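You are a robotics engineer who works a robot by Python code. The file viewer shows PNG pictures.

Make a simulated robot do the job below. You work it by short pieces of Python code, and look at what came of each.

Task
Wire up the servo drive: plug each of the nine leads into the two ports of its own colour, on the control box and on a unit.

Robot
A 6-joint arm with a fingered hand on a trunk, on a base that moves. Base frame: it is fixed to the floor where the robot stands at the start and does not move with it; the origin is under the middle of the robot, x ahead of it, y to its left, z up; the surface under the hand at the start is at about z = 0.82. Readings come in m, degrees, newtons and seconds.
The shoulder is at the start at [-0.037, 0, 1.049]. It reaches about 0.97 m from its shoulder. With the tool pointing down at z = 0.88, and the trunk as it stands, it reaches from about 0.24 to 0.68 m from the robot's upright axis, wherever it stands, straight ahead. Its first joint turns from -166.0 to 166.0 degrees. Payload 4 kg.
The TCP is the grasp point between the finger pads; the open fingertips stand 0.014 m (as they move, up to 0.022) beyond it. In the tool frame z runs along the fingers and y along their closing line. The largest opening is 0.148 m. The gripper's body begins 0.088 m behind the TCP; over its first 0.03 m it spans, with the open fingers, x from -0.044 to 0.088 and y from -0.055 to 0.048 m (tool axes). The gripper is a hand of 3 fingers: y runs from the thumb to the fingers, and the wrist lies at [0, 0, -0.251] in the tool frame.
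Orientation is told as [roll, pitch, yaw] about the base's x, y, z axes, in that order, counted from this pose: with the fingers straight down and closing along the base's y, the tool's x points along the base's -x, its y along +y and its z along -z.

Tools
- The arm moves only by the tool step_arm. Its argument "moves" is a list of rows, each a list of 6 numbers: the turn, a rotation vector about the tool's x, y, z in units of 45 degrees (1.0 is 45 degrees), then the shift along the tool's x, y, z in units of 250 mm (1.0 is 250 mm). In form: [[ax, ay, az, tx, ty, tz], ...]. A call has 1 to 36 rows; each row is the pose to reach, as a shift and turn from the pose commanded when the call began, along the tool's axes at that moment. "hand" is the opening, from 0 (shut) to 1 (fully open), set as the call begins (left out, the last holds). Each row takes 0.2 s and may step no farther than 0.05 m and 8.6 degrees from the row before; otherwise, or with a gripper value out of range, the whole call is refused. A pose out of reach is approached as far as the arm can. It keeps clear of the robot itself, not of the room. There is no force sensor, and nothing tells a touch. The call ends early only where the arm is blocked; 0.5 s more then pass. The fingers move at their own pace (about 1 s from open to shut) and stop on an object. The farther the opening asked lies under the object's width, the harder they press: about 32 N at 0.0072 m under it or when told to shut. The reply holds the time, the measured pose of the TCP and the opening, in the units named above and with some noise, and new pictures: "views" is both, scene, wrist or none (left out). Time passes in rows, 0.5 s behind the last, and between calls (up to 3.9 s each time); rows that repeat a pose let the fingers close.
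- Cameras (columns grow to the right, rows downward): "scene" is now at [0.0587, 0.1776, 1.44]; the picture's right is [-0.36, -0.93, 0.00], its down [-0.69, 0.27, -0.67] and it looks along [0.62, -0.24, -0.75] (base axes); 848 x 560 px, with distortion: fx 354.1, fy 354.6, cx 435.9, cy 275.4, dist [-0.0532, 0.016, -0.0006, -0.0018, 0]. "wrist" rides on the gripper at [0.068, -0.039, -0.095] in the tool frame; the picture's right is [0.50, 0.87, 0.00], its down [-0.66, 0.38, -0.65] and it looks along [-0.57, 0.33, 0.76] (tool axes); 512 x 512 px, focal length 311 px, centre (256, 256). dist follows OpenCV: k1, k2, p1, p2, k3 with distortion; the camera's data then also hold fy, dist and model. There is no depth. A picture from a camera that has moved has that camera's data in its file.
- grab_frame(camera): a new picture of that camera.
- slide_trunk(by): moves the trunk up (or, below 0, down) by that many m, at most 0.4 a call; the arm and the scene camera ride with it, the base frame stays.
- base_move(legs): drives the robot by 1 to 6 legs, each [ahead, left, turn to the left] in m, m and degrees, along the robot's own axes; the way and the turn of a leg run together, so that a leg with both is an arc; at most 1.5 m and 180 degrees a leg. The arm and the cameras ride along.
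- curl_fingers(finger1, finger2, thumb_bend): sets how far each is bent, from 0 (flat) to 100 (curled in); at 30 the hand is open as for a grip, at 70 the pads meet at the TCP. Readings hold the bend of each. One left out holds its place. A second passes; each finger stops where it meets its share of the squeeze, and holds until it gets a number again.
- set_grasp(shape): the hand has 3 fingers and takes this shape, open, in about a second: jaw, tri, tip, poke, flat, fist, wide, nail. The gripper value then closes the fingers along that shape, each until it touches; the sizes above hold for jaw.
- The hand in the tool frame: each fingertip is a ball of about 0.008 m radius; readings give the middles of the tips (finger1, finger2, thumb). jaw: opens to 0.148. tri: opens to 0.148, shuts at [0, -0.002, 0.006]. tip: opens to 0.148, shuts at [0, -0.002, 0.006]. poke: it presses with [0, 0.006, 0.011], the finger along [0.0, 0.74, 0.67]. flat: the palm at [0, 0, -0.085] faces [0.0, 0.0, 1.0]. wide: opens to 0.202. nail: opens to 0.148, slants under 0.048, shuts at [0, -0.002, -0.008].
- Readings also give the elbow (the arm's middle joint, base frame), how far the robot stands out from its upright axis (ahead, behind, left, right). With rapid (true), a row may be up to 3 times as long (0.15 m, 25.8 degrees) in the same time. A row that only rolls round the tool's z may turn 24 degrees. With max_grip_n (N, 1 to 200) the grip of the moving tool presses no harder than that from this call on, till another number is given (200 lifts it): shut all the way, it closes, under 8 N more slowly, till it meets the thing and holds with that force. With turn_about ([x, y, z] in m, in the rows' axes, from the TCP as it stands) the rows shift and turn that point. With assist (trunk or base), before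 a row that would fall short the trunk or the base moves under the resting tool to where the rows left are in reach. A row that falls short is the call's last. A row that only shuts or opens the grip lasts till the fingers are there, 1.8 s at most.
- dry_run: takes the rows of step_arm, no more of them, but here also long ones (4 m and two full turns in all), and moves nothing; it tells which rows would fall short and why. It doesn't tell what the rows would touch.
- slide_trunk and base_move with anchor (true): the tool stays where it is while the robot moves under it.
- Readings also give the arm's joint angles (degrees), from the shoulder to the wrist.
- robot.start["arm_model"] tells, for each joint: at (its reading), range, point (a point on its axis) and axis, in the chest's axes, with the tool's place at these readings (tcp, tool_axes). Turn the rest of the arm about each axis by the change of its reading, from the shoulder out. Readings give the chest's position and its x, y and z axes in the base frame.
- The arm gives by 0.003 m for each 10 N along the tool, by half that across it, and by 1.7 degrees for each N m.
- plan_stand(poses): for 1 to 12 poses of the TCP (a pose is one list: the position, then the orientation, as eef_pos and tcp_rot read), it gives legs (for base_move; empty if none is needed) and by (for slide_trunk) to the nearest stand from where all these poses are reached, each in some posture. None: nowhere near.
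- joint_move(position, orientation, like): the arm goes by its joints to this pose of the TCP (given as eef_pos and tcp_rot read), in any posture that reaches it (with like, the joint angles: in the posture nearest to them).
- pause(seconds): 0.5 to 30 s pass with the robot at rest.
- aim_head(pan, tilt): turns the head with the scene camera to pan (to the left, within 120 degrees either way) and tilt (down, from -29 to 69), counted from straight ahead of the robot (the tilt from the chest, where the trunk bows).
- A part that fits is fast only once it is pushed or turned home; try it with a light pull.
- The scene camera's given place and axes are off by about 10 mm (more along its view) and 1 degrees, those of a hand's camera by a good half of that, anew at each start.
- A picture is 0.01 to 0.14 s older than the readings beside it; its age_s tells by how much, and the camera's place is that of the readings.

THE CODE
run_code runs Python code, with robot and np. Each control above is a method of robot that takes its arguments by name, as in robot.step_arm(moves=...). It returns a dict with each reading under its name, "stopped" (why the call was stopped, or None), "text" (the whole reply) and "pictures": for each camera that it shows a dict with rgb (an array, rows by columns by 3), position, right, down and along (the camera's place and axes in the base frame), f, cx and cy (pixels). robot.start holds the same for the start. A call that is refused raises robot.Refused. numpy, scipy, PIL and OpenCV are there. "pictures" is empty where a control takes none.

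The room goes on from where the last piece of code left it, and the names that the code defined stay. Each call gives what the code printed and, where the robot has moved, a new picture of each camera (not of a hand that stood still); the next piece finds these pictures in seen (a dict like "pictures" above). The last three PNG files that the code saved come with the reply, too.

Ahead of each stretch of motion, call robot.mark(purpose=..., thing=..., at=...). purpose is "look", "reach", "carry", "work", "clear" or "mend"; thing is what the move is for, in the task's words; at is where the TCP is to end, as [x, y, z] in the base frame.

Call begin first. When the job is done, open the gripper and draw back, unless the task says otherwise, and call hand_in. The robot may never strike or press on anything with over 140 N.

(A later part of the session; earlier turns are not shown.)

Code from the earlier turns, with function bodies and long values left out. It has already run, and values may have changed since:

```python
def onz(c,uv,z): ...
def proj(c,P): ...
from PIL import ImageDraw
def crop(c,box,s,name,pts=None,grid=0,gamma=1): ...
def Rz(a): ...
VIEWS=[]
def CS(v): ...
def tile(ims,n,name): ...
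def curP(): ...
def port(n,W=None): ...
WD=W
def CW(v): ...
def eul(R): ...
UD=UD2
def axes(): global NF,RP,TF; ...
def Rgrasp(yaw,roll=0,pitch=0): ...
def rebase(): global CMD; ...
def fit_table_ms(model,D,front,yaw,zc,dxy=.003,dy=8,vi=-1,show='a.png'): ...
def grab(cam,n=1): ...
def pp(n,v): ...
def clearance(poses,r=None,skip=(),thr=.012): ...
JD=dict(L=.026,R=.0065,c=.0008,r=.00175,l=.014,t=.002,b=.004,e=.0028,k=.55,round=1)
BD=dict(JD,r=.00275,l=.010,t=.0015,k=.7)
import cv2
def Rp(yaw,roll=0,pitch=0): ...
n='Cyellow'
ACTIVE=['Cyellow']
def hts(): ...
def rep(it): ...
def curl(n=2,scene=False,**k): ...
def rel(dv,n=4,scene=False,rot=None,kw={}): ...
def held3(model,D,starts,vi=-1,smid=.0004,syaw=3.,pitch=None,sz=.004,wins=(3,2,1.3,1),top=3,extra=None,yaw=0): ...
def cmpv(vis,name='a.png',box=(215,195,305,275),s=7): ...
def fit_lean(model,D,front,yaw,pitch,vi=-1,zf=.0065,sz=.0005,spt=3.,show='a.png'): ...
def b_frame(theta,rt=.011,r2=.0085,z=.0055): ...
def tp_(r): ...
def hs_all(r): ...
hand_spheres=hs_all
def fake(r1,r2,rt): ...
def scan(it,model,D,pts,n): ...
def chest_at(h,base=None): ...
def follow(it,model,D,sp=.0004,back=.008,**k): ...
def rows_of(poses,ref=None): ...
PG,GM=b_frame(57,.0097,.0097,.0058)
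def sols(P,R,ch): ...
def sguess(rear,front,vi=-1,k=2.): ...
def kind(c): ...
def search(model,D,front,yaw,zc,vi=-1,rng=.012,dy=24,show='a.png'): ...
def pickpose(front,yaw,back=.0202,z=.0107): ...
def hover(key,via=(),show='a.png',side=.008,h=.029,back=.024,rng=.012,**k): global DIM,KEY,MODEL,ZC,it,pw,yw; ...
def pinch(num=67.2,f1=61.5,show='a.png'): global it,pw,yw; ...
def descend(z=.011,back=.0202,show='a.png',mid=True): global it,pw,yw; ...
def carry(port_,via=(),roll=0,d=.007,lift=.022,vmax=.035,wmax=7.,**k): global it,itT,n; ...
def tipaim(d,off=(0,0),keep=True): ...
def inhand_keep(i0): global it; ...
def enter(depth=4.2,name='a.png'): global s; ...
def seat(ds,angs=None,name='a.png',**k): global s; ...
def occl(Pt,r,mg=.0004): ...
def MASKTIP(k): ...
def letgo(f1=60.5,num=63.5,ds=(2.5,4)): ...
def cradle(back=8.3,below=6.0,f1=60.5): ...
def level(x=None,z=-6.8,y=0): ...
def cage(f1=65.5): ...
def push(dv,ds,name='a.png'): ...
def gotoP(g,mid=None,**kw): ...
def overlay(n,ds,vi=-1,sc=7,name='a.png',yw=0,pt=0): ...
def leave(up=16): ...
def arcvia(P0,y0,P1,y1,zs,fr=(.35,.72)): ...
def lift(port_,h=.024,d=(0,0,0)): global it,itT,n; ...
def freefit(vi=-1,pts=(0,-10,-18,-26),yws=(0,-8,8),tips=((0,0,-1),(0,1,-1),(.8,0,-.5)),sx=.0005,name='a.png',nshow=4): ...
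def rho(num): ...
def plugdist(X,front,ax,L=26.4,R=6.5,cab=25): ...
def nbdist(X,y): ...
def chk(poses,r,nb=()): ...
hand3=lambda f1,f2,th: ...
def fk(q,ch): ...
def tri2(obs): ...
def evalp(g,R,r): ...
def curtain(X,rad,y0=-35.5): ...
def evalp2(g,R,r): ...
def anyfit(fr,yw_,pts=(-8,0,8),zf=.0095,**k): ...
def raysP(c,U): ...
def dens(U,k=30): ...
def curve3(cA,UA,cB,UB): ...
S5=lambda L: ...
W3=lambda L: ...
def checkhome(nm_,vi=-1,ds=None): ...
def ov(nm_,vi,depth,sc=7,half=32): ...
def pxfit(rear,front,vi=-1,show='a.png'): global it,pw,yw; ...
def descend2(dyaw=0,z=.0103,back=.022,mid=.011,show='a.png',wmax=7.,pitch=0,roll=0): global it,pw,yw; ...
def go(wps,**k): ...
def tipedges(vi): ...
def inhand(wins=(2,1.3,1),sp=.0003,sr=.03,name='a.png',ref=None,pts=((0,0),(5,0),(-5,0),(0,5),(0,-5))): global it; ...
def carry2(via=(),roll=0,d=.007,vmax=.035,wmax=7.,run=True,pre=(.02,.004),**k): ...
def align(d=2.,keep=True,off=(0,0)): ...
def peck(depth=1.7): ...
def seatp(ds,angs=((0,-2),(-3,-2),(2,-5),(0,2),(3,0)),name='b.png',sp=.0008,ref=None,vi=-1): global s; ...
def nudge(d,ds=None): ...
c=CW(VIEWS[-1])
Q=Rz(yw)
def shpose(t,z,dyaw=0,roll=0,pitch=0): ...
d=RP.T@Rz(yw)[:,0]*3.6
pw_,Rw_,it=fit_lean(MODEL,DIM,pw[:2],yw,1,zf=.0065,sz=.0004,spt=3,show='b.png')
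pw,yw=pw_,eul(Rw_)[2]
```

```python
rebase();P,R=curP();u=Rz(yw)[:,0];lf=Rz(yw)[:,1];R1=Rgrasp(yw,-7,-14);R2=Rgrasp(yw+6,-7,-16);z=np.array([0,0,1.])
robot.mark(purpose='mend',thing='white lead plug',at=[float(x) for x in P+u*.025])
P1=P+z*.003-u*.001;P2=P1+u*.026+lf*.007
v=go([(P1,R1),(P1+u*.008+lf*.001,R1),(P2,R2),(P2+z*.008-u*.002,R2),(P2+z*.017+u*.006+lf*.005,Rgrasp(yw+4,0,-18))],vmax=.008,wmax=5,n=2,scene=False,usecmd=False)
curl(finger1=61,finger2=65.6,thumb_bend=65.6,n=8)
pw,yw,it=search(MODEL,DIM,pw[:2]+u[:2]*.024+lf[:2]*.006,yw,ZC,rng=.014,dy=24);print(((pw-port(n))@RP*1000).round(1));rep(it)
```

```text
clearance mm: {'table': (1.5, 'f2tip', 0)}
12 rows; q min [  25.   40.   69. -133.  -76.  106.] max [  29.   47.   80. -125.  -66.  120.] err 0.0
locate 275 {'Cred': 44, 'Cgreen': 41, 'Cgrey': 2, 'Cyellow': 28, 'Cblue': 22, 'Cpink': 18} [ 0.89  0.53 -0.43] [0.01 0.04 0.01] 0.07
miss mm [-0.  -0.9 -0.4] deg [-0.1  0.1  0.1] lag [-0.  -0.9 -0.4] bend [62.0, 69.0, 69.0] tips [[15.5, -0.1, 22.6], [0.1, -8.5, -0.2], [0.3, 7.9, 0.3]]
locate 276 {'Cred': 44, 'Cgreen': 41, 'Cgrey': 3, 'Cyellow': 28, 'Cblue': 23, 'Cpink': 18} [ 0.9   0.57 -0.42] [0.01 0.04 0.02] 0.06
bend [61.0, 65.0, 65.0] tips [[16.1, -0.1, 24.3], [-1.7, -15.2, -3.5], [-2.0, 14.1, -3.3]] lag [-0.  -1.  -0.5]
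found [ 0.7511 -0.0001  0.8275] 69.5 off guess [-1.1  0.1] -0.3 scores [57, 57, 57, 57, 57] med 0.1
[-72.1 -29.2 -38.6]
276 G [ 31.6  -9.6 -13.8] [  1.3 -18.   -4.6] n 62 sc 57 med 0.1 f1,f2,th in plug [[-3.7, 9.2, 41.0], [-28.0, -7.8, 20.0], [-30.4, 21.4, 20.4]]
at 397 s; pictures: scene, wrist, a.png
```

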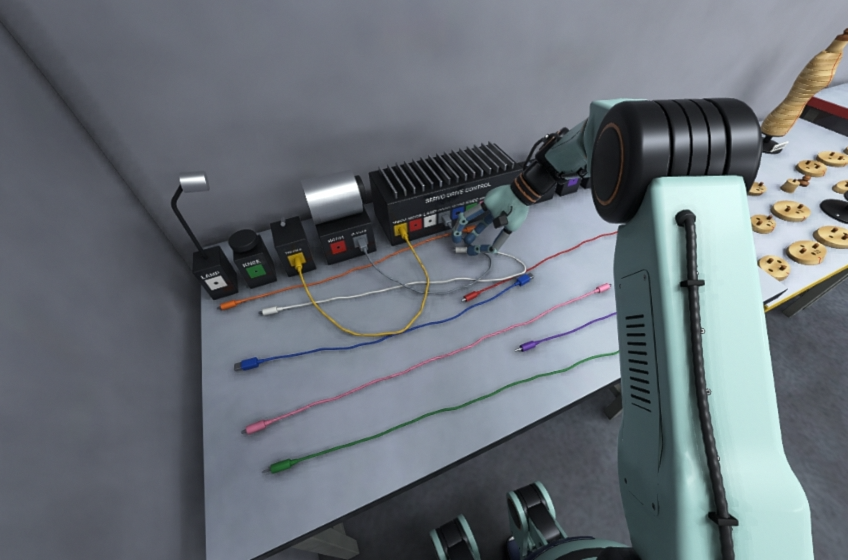

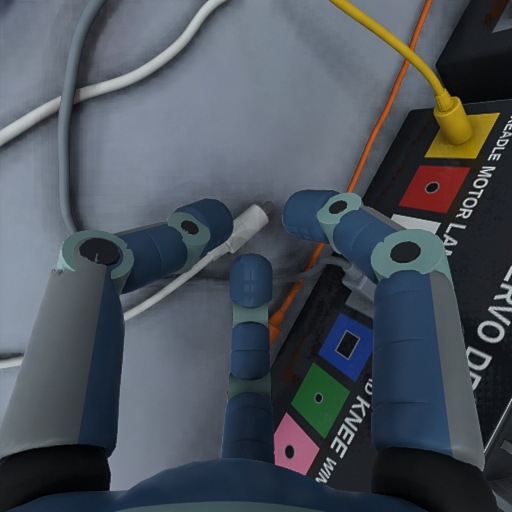

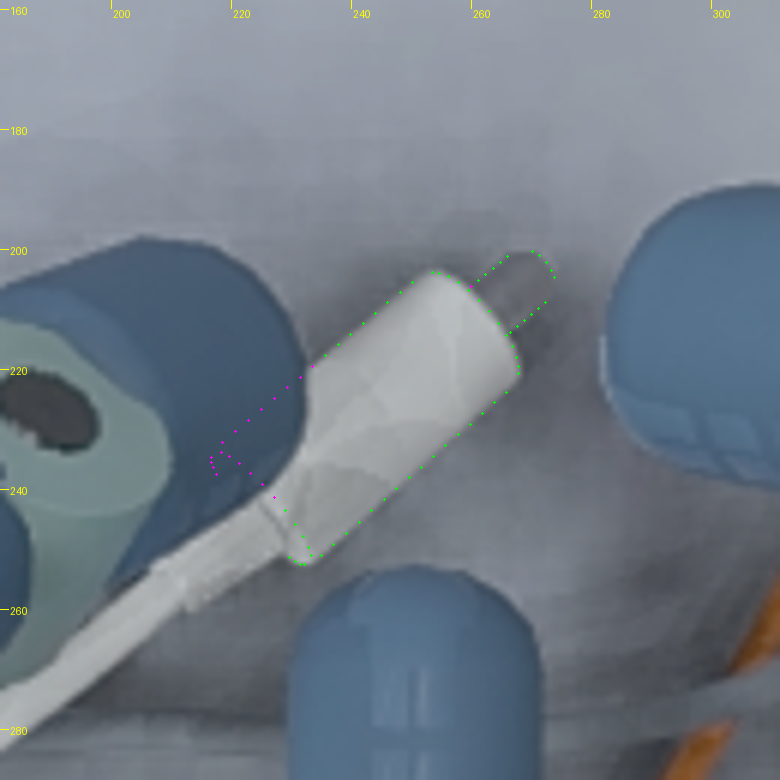

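```python
def trace(vi,U,z=.0022): return onz(CW(VIEWS[vi]),np.array(U,float),WD['zt']+z)
G_=trace(-1,[(305,274),(280,279),(225,282),(190,280),(160,276),(85,245),(68,215)])
print(((G_-pw)@Rz(yw)*1000).round(0)[:,:2].tolist(),((G_-port(n))@RP*1000).round(0)[:,:2].tolist())
def cabclear(pose,r,C3):
    C,rad,nm=hand_spheres(r);X=pose[0]+(C-PG)@pose[1].T;t=np.linspace(0,len(C3)-1,200);D=np.stack([np.interp(t,np.arange(len(C3)),C3[:,j]) for j in range(3)],1)
    d=np.linalg.norm(X[:,None]-D[None],axis=2).min(1)-rad-.0022;return [(nm[j],round(d[j]*1000,1)) for j in np.argsort(d)[:3]]
for pt in(-12,-18,-24): 
    g=shpose(19.5,11.3,0,0,pt);print(pt,cabclear(g,hand3(61,65.6,65.6),G_),end=' ');clearance([g],r=hand3(61,65.6,65.6))
```

```text
[[9.0, -60.0], [-8.0, -48.0], [-37.0, -21.0], [-51.0, -5.0], [-61.0, 8.0], [-75.0, 41.0], [-72.0, 54.0]] [[-14.0, -45.0], [-31.0, -56.0], [-67.0, -72.0], [-87.0, -79.0], [-103.0, -82.0], [-139.0, -82.0], [-150.0, -74.0]]
-12 [('f2dist', np.float64(-0.3)), ('f2dip', np.float64(2.5)), ('f2tip', np.float64(7.5))] clearance mm: {'table': (1.0, 'f2tip', 0)}
-18 [('f2dist', np.float64(0.8)), ('f2dip', np.float64(4.3)), ('f2tip', np.float64(7.4))] clearance mm: {'table': (1.3, 'f2tip', 0)}
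-24 [('f2dist', np.float64(1.9)), ('f2dip', np.float64(6.0)), ('f2tip', np.float64(7.4))] clearance mm: {'table': (1.5, 'f2tip', 0)}
at 397 s; pictures: none, as the robot has not moved
```

```python
robot.mark(purpose='reach',thing='white lead plug',at=[float(x) for x in shpose(19.5,10.8)[0]])
rebase();v=go([shpose(19.8,21,0,0,-22),shpose(19.3,10.8,0,0,-22)],vmax=.008,wmax=5,n=8,scene=False,usecmd=False)
pw,yw,it=fit_table_ms(MODEL,DIM,pw[:2],yw,ZC,dxy=.0015,dy=4);rep(it);print(hts())
```

```text
clearance mm: {'table': (0.2, 'f2tip', 5)}
6 rows; q min [  23.   39.   75. -135.  -70.  119.] max [  25.   40.   77. -134.  -63.  123.] err 0.0
locate 277 {'Cred': 36, 'Cgreen': 27, 'Cyellow': 14, 'Cblue': 13, 'Cpink': 19, 'Cwhite': 11} [ 0.57  0.04 -0.42] [0.01 0.03 0.01] 0.07
miss mm [0.4 0.5 1.1] deg [-0.2  0.1 -0. ] lag [0.4 0.5 1.1] bend [61.0, 65.0, 65.0] tips [[16.1, -0.1, 24.3], [-1.7, -15.2, -3.5], [-2.0, 14.1, -3.3]]
on table [ 0.7511 -0.0001  0.8274] 69.5 scores [51, 51, 51, 51, 51, 51, 51] sd [0.08 0.11] 0.4
277 G [19.4  0.2  2. ] [ -0.1 -22.1  -0. ] n 61 sc 51 med 0.16 f1,f2,th in plug [[5.4, -0.4, 21.9], [-21.6, -15.5, 2.8], [-21.8, 13.8, 3.1]]
[28.3  9.3  9.6]
at 398 s; pictures: scene, wrist, a.png
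```

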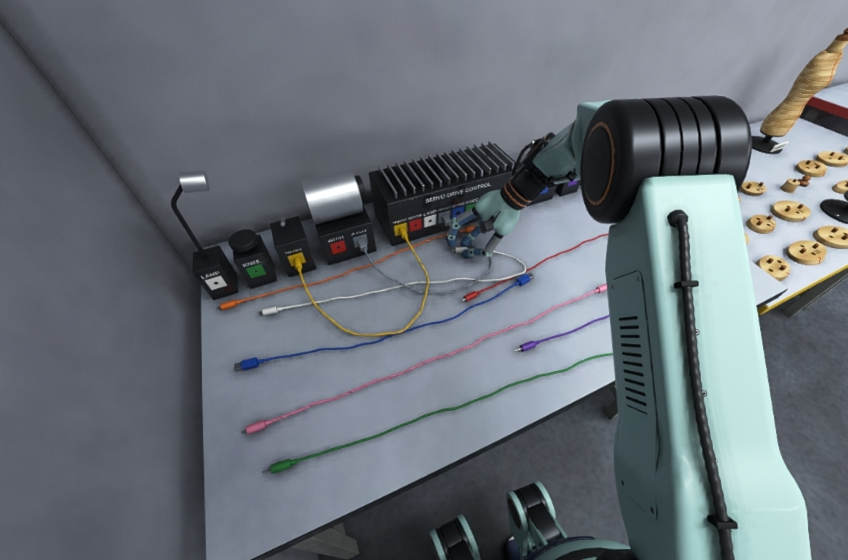

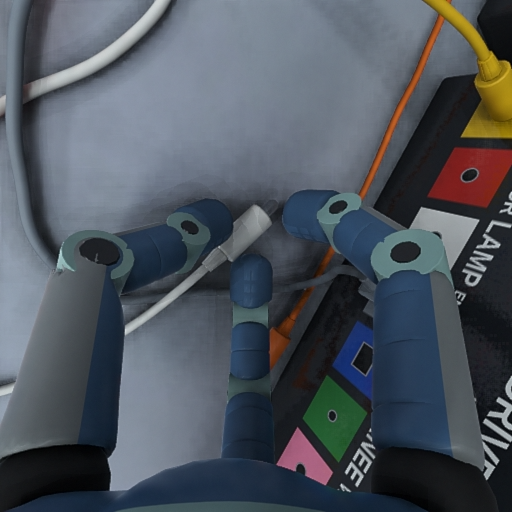

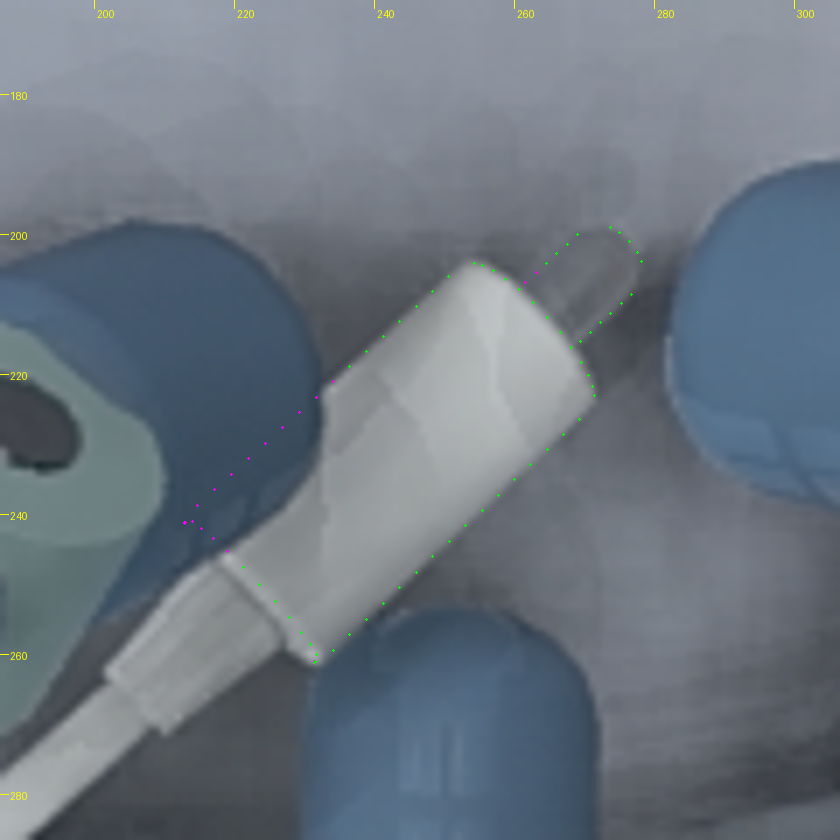

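```python
curl(finger1=61,finger2=67.2,thumb_bend=67.2,n=8)
pw,yw,it=fit_table_ms(MODEL,DIM,pw[:2],yw,ZC,dxy=.0015,dy=4,show='b.png');rep(it);print(hts());itT=it;cmpv([238,277,278],box=(190,185,290,285),s=6)
c=CW(VIEWS[-1]);crop(VIEWS[-1]['w'],(0,150,400,380),3.5,'c.png',gamma=.5,grid=20)
```

```text
locate 278 {'Cred': 37, 'Cgreen': 27, 'Cyellow': 14, 'Cblue': 13, 'Cpink': 19, 'Cwhite': 11} [ 0.59  0.07 -0.42] [0.01 0.03 0.01] 0.08
bend [61.0, 68.0, 68.0] tips [[16.1, -0.1, 24.3], [-1.0, -11.1, -0.0], [-0.1, 11.4, -1.8]] lag [0.4 0.3 1.3]
on table [0.7532 0.0002 0.8275] 66.9 scores [38, 38, 23, 38, 38, 38, 38] sd [0.09 0.11] 0.6
278 G [20.5 -1.6  2.3] [  1.  -22.1  -2.8] n 44 sc 38 med 0.1 f1,f2,th in plug [[4.1, 1.7, 22.1], [-20.4, -10.5, 6.0], [-21.2, 12.0, 4.0]]
[28.5 12.5 10.5]
at 399 s; pictures: scene, wrist, b.png, a.png, c.png
```

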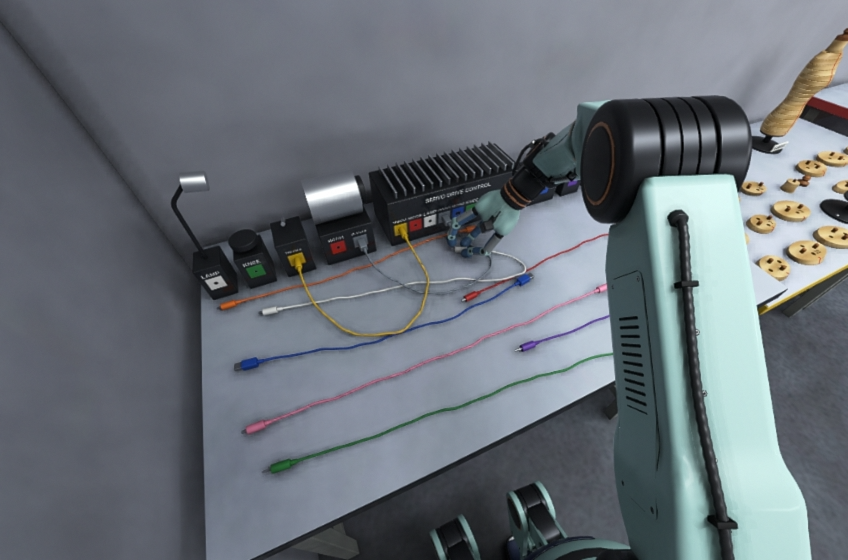

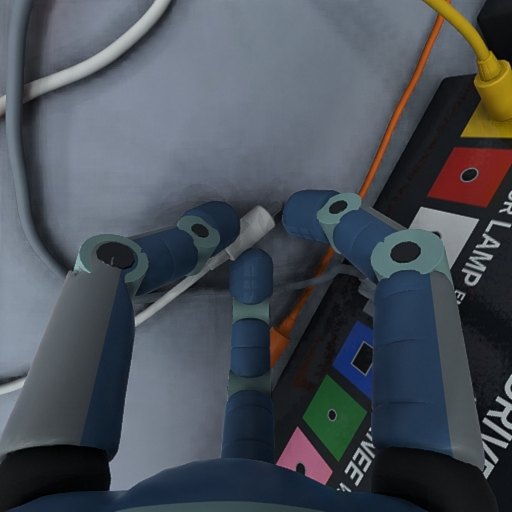

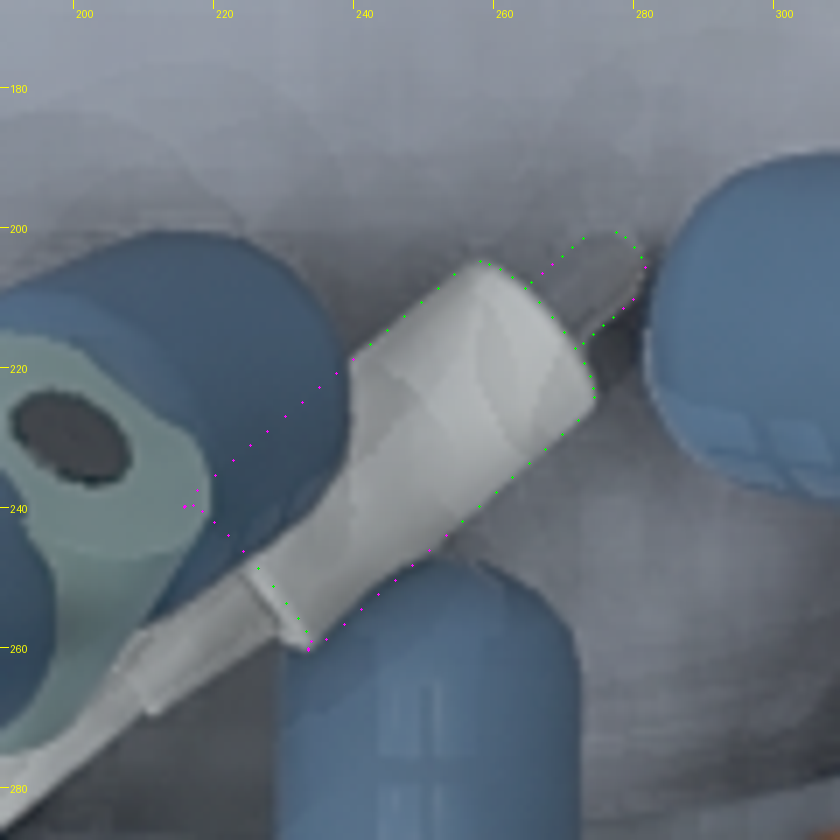

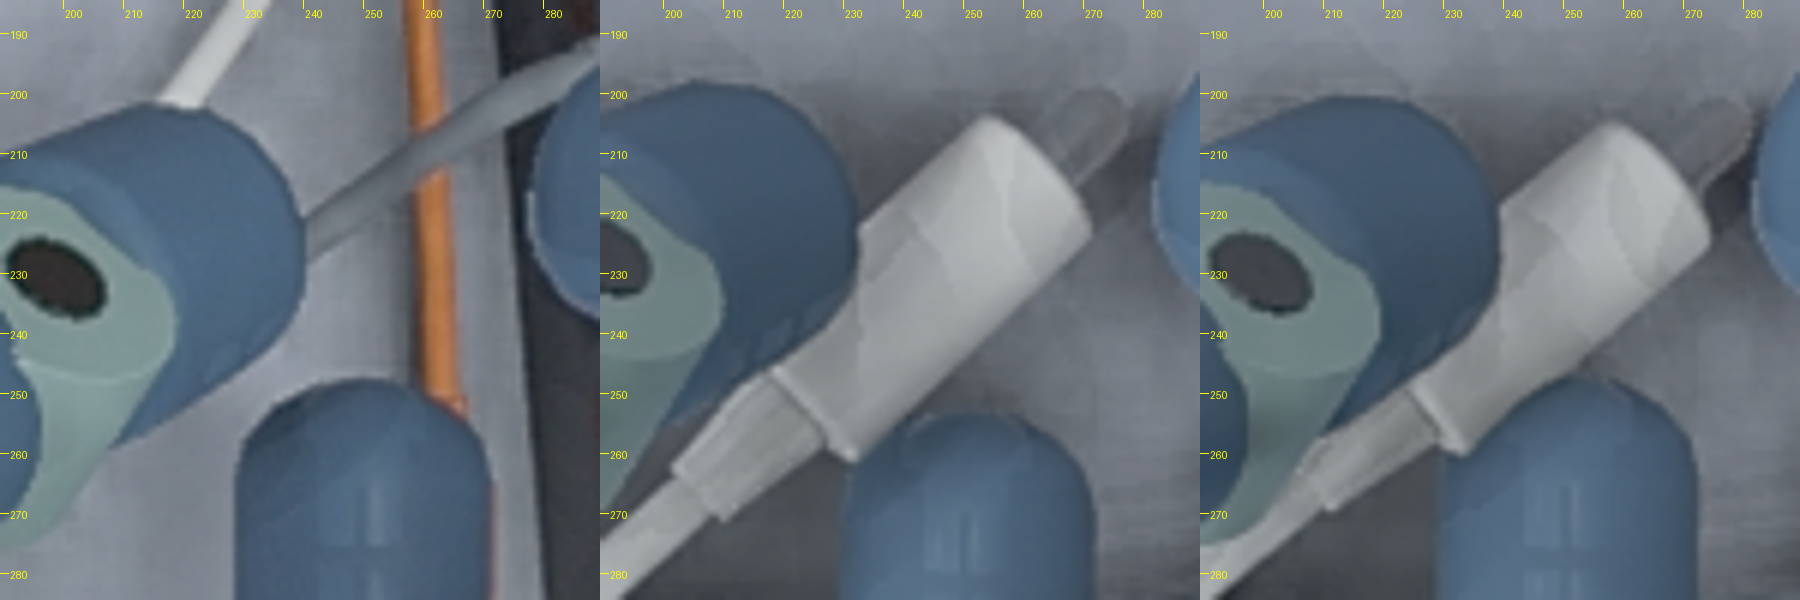

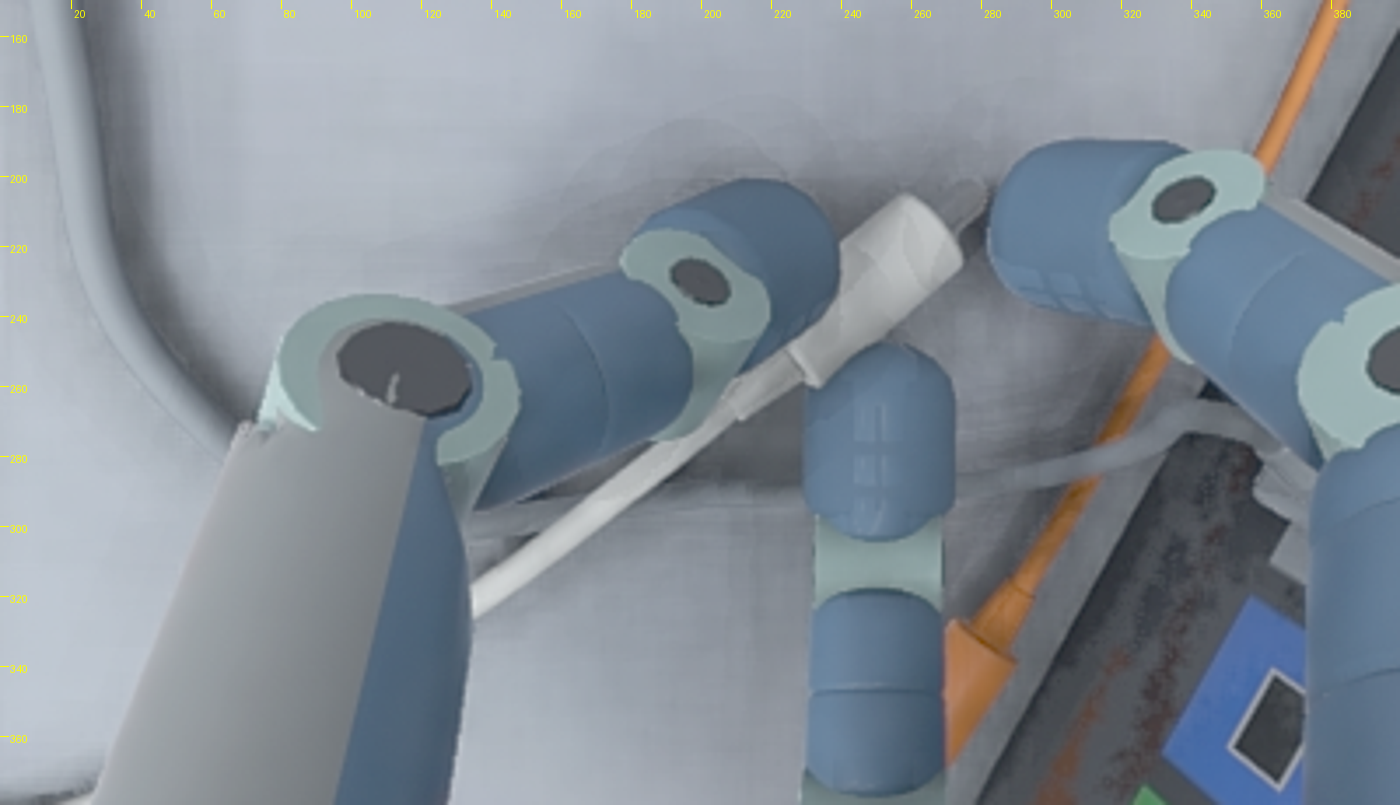

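```python
import inspect
print(BD,JD,UD,PG,GM)
from PIL import Image
Image.fromarray(VIEWS[-1]['w']['rgb']).resize((1024,1024),Image.LANCZOS).save('a.png')
c=grab('scene',4);Image.fromarray(c['rgb']).resize((1696,1120),Image.LANCZOS).save('b.png')
```

```text
{'L': 0.0264, 'R': 0.0065, 'c': 0.00075, 'r': 0.00272, 'l': 0.0087, 't': 0.0015, 'b': 0.0042, 'e': 0.0027, 'k': 0.7, 'round': 1} {'L': 0.0262, 'R': 0.0065, 'c': 0.00075, 'r': 0.0016, 'l': 0.0134, 't': 0.002, 'b': 0.0042, 'e': 0.0027, 'k': 0.55, 'round': 1, 'ci': 0.0004} {'L': np.float64(0.026418353233820763), 'W': np.float64(0.014622038874228633), 'H': np.float64(0.011075199398315472), 'c': np.float64(0.0007937598076697046), 'l': np.float64(0.012793463331083174), 'w': np.float64(0.011816919218261219), 'h': np.float64(0.007616314458530412), 't': np.float64(0.0012618141537937436), 'u': np.float64(0.0003261081709214554)} [-0.0042 -0.0024  0.0058] [[ 0.4717  0.2723  0.8387]
 [ 0.5    -0.866   0.    ]
 [ 0.7263  0.4193 -0.5446]]
at 399 s; pictures: a.png, b.png
```

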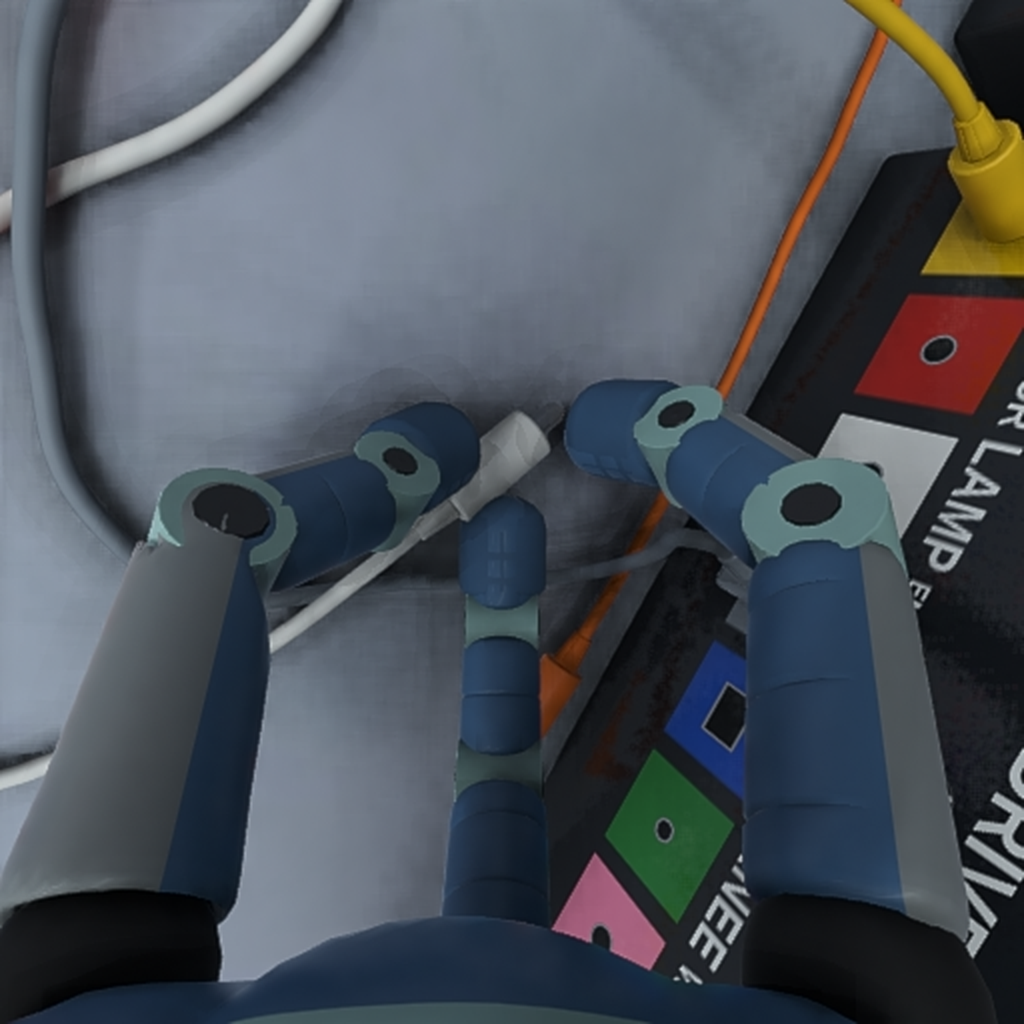

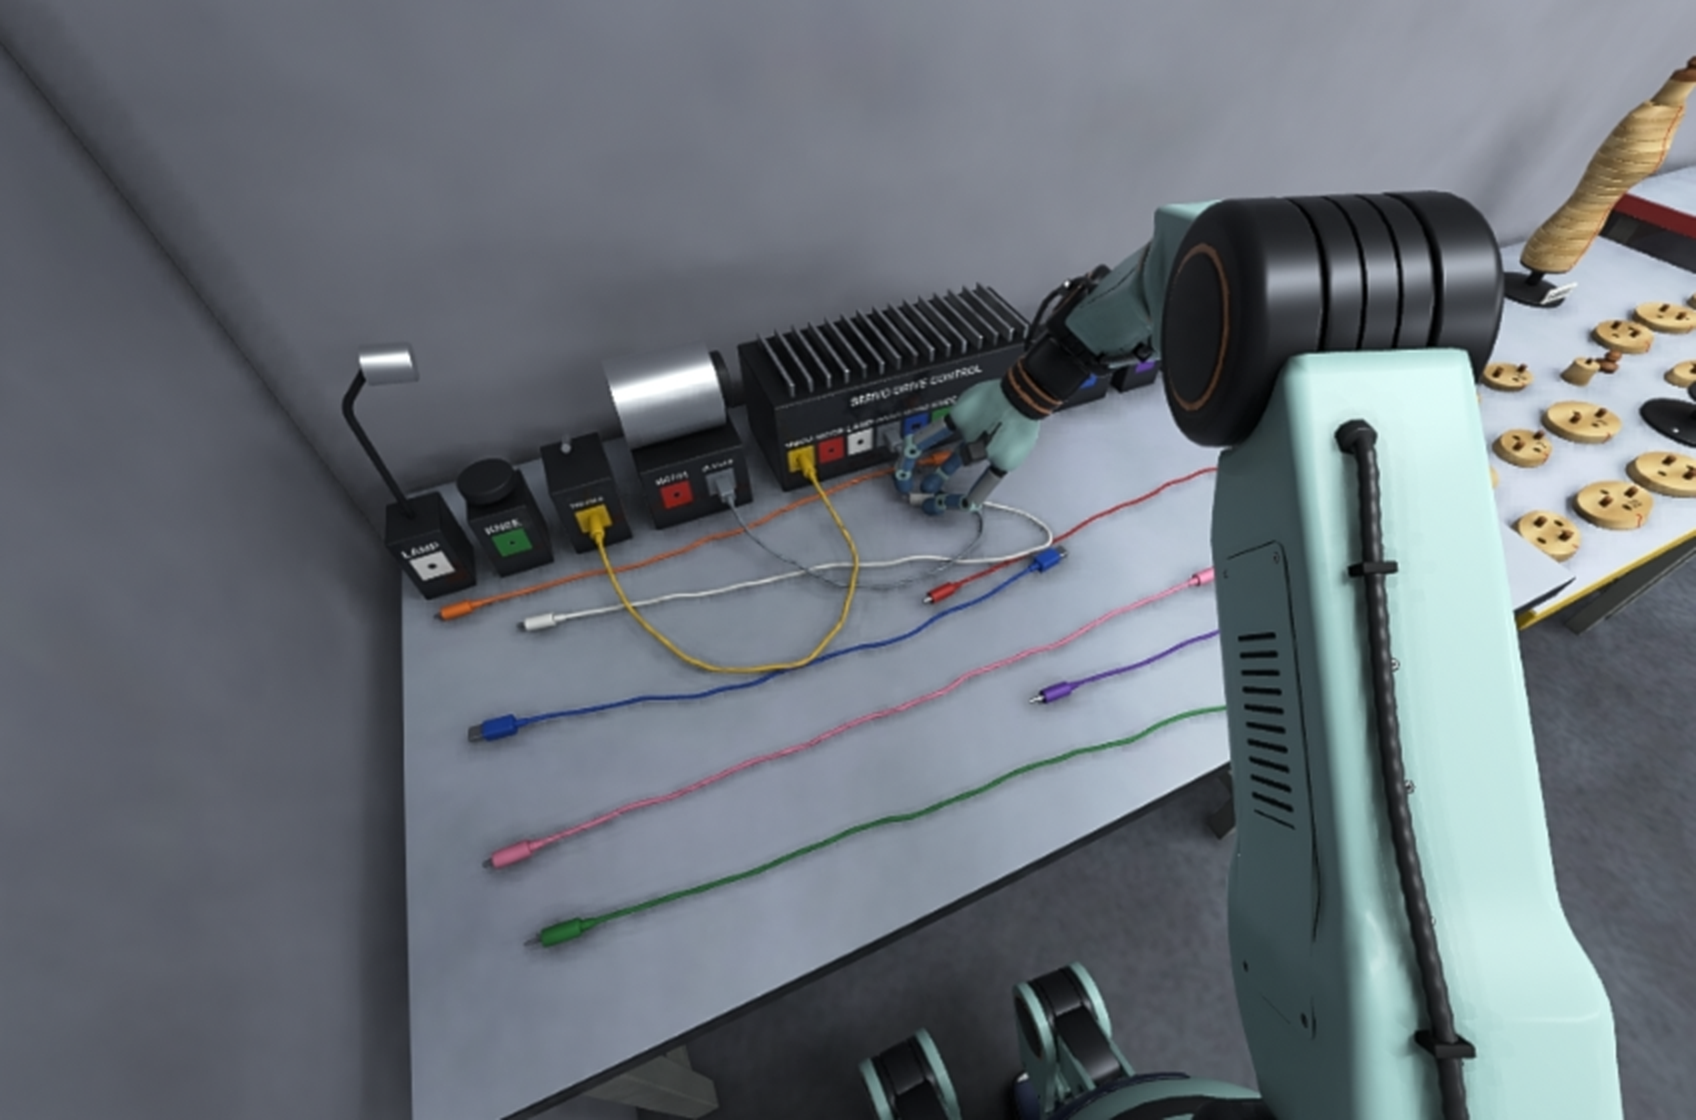

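```python
for i in range(130,142):
    r=VIEWS[i]['r']
    print(i,r.get('clock'),r.get('shape'),r.get('bend'),r.get('finger_gap'),r['eef_pos'],r['tcp_rot'],r.get('fingertips'))
ims=[Image.fromarray(VIEWS[i]['w']['rgb']).resize((768,768),Image.LANCZOS) for i in (133,134,135,136)]
tile(ims,2,'a.png')
```

```text
130 199.2 fingers [100.0, 61.0, 75.0] 0.034 [0.7813, 0.0917, 0.8956] [18.3, 0.1, -82.4] [[-0.0174, -0.01, -0.0464], [-0.0218, 0.0114, 0.0052], [0.0005, 0.0002, -0.0019]]
131 200.5 fingers [78.0, 61.0, 73.0] 0.0004 [0.7813, 0.0917, 0.8956] [18.3, 0.1, -82.4] [[0.0012, 0.0019, -0.0133], [-0.0218, 0.0114, 0.0052], [0.0004, -0.0024, 0.001]]
132 201.1 fingers [71.0, 61.0, 72.0] 0.0001 [0.7813, 0.0917, 0.8956] [18.3, 0.1, -82.4] [[0.011, 0.0067, -0.0039], [-0.0218, 0.0114, 0.0052], [0.0, -0.0023, 0.0026]]
133 202.3 fingers [61.0, 61.0, 72.0] 0.012 [0.7349, 0.0951, 0.928] [17.8, -0.3, -82.4] [[0.0213, 0.0126, 0.0052], [-0.0218, 0.0114, 0.0052], [0.0007, -0.0047, 0.0035]]
134 203.2 nail [31.0, 31.0, 32.0] 0.1386 [0.7351, 0.0951, 0.9279] [17.7, -0.2, -82.4] [[0.07, 0.0406, 0.0057], [-0.0695, 0.0397, 0.007], [-0.001, -0.0813, 0.0058]]
135 208.8 nail [74.0, 74.0, 62.0] 0.0 [0.7351, 0.0951, 0.9279] [17.7, -0.2, -82.4] [[0.0069, 0.0028, -0.0074], [-0.0056, 0.0029, -0.0056], [-0.0004, -0.0096, -0.0085]]
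136 209.9 fingers [61.0, 61.0, 64.0] 0.0152 [0.7351, 0.0951, 0.9279] [17.7, -0.2, -82.4] [[0.0209, 0.0126, 0.0057], [-0.0216, 0.0117, 0.0062], [0.0008, -0.0052, -0.0086]]
137 211.0 fingers [61.0, 61.0, 64.0] 0.0153 [0.783, 0.0943, 0.8906] [27.0, 0.0, -82.4] [[0.0209, 0.0126, 0.0057], [-0.0215, 0.0129, 0.0071], [0.0008, -0.0052, -0.0086]]
138 212.5 fingers [61.0, 61.0, 64.0] 0.0153 [0.7838, 0.0963, 0.8664] [33.1, -0.2, -81.2] [[0.0209, 0.0126, 0.0057], [-0.0215, 0.0129, 0.0071], [0.0008, -0.0052, -0.0086]]
139 213.3 fingers [61.0, 61.0, 64.0] 0.0153 [0.7838, 0.0974, 0.8658] [27.0, -0.2, -81.4] [[0.0209, 0.0126, 0.0057], [-0.0215, 0.0129, 0.0071], [0.0008, -0.0052, -0.0086]]
140 214.5 fingers [68.0, 66.0, 64.0] 0.006 [0.7838, 0.0972, 0.8653] [27.0, -0.2, -81.4] [[0.0112, 0.0046, 0.0076], [-0.012, 0.0056, 0.0077], [0.0008, -0.0052, -0.0086]]
141 216.2 fingers [68.0, 66.0, 64.0] 0.0056 [0.7577, 0.0979, 0.8348] [23.9, -0.2, -82.5] [[0.011, 0.0047, 0.0065], [-0.0127, 0.0069, 0.0079], [0.0008, -0.0052, -0.0086]]
at 399 s; pictures: a.png
```

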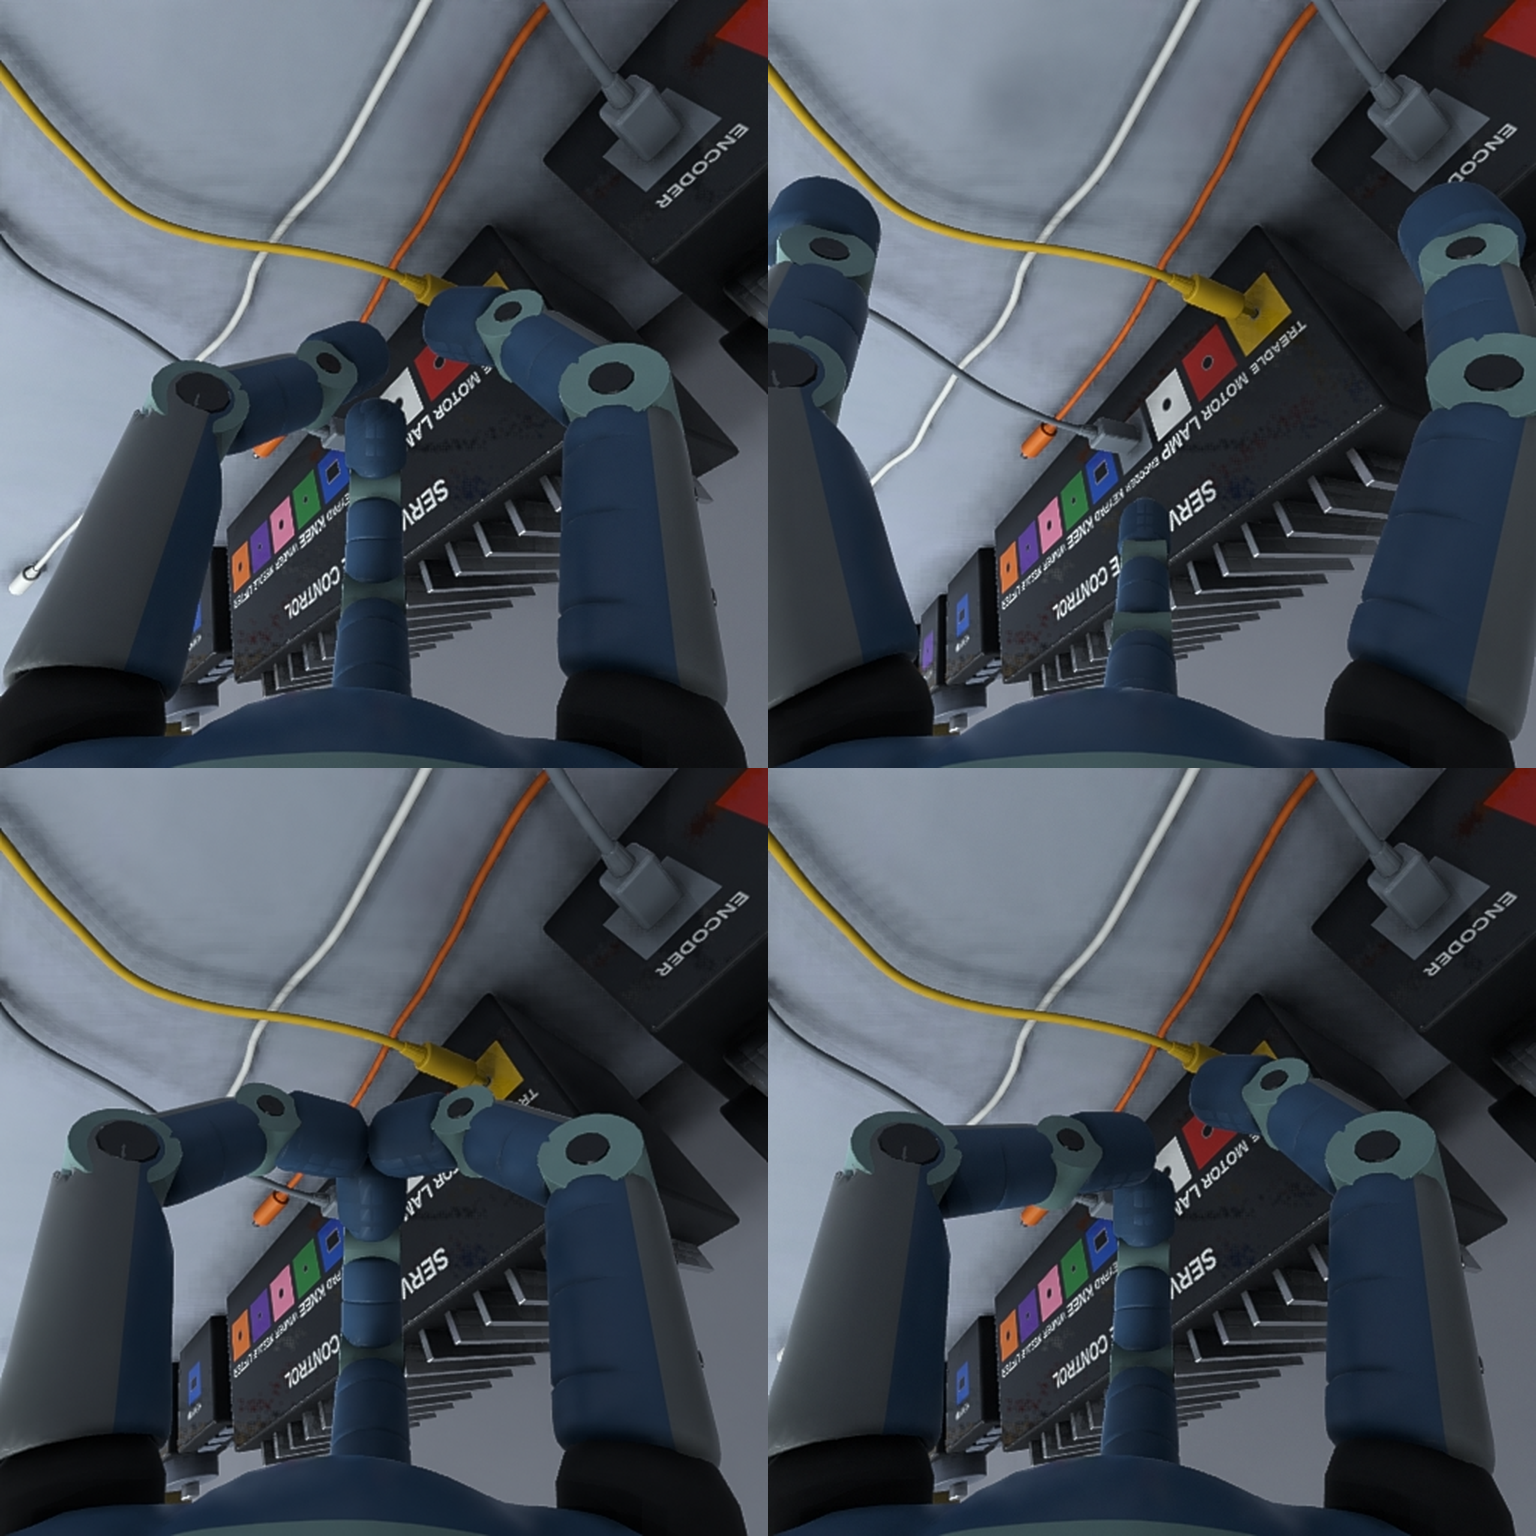

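```python
def topdown(c,x0,x1,y0,y1,z=.0022,sc=4000,gamma=.7,grid=.02):
    """top view, x up, y to the left"""
    xs=np.arange(x1,x0,-1/sc);ys=np.arange(y1,y0,-1/sc);X,Y=np.meshgrid(xs,ys,indexing='ij')
    P=np.stack([X.ravel(),Y.ravel(),np.full(X.size,WD['zt']+z)],1)
    q=(P-c['position'])@np.array([c['right'],c['down'],c['along']]).T;a=q[:,:2]/q[:,2:]
    if c.get('dist') is not None and np.any(c.get('dist')):
        k1,k2,p1,p2,k3=c['dist'];r2=(a**2).sum(1);d=1+k1*r2+k2*r2**2+k3*r2**3
        a=np.c_[a[:,0]*d+2*p1*a[:,0]*a[:,1]+p2*(r2+2*a[:,0]**2),a[:,1]*d+p1*(r2+2*a[:,1]**2)+2*p2*a[:,0]*a[:,1]]
    u=a*[c['f'],c.get('fy',c['f'])]+[c['cx'],c['cy']];u[q[:,2]<.01]=-9
    u0=np.array(proj(c,P[len(P)//2+len(ys)//2]));u+=u0-u[len(P)//2+len(ys)//2] if q[len(P)//2+len(ys)//2,2]>.01 else 0
    im=cv2.remap(c['rgb'],u[:,0].reshape(X.shape).astype('f4'),u[:,1].reshape(X.shape).astype('f4'),cv2.INTER_CUBIC)
    im=Image.fromarray((255*(im/255.)**gamma).astype('u1'));d=ImageDraw.Draw(im)
    for x in np.arange(np.ceil(x0/grid)*grid,x1,grid):
        d.text((2,(x1-x)*sc-5),'%.2f'%x,fill=(255,255,0))
        for y in np.arange(np.ceil(y0/grid)*grid,y1,grid): d.ellipse([(y1-y)*sc-1,(x1-x)*sc-1,(y1-y)*sc+1,(x1-x)*sc+1],fill=(255,255,0))
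    for y in np.arange(np.ceil(y0/grid)*grid,y1,grid): d.text(((y1-y)*sc-12,2),'%.2f'%y,fill=(255,255,0))
    return im
v=VIEWS[-1];v['s']=grab('scene',8)
tile([topdown(CW(v),.58,.84,-.16,.16,sc=2500),topdown(CS(v),.58,.84,-.16,.16,sc=2500)],2,'a.png')
print(port('Cwhite'))
```

```text
[0.8218 0.0324 0.8661]
at 399 s; pictures: a.png
```

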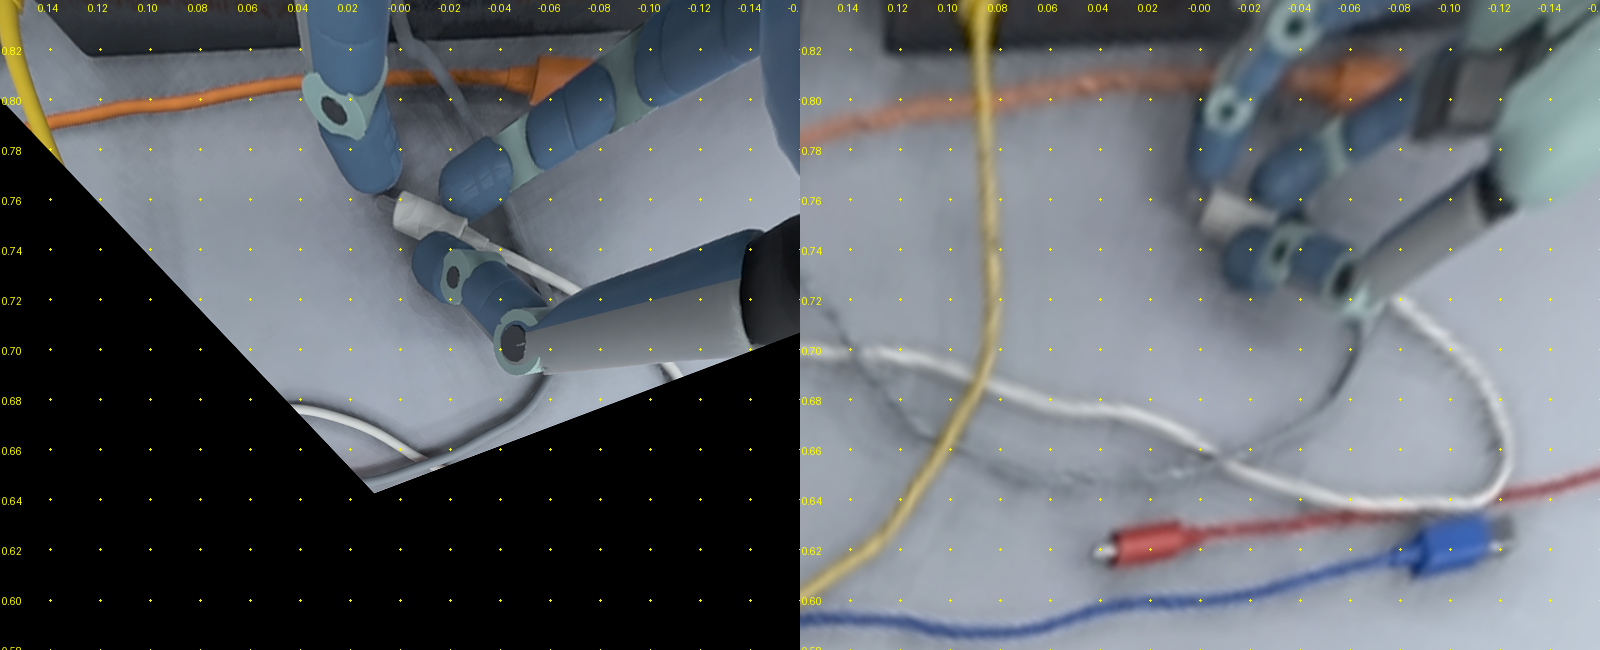

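```python
rebase();itT=it;ACTIVE[:]=[n]
P,R=curP();print(((P-port(n))@RP*1000).round(1),eul(RP.T@R@GM.T))
g=pp(n,(-124,-82,-45.1+26));R1=Rp(0,0,-8)
wps=[(P+[-.003,0,.009],R),(P+[-.018,-.008,.017],Rgrasp(58,0,-20)),(P*.35+g*.65+[0,0,.007],Rgrasp(28,0,-13)),(g,R1)]
ps=go(wps,vmax=.012,wmax=6.,run=False,usecmd=False)
```

```text
[-79.3 -46.6 -33. ] [ 0.  22.2 66.8]
clearance mm: {'table': (5.0, 'thtip', 0)}
15 rows; q min [  21.   20.   77. -135.  -64.   88.] max [ 26.  39. 124. -45. -29. 124.] err 0.0
at 399 s; pictures: none, as the robot has not moved
```

```python
robot.mark(purpose='mend',thing='white lead plug',at=[float(x) for x in pp(n,(-124,-82,-34))])
v=go(wps,vmax=.012,wmax=6.,usecmd=False,n=8,scene=True)
inhand(sp=.001,sr=.08,pts=((0,0),(8,0),(16,0),(0,6),(0,-6),(8,6),(8,-6)))
tile([topdown(CW(v),.62,.80,-.14,.04,sc=4000),Image.fromarray(v['w']['rgb']).resize((720,720),Image.LANCZOS)],2,'b.png')
```

```text
clearance mm: {'table': (5.0, 'thtip', 0)}
15 rows; q min [  21.   20.   77. -135.  -64.   88.] max [ 26.  39. 124. -45. -29. 124.] err 0.0
locate 279 {'Cblue': 43, 'Cpink': 44, 'Cgreen': 44, 'Cgrey': 8} [0.12 0.2  0.62] [0.03 0.01 0.02] 0.09
miss mm [-0.3 -0.6 -1.9] deg [-0.1 -0.   0. ] lag [-0.3 -0.6 -1.9] bend [61.0, 68.0, 67.0] tips [[16.1, -0.1, 24.3], [-1.0, -11.1, -0.0], [-1.2, 11.5, -1.8]]
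[25, 39, 19, 39, 15, 23, 20]
279 G [21.2 -0.8  0.9] [  0. -19.  -0.] n 51 sc 40 med 0.23 f1,f2,th in plug [[2.8, 0.7, 23.7], [-21.3, -10.3, 6.4], [-22.1, 12.3, 4.7]]
tip vs Cwhite (in, left, up) mm [-94.66 -83.45 -21.4 ] angles [ -0.1 -11.   -0. ]
at 403 s; pictures: scene, wrist, a.png, b.png
```

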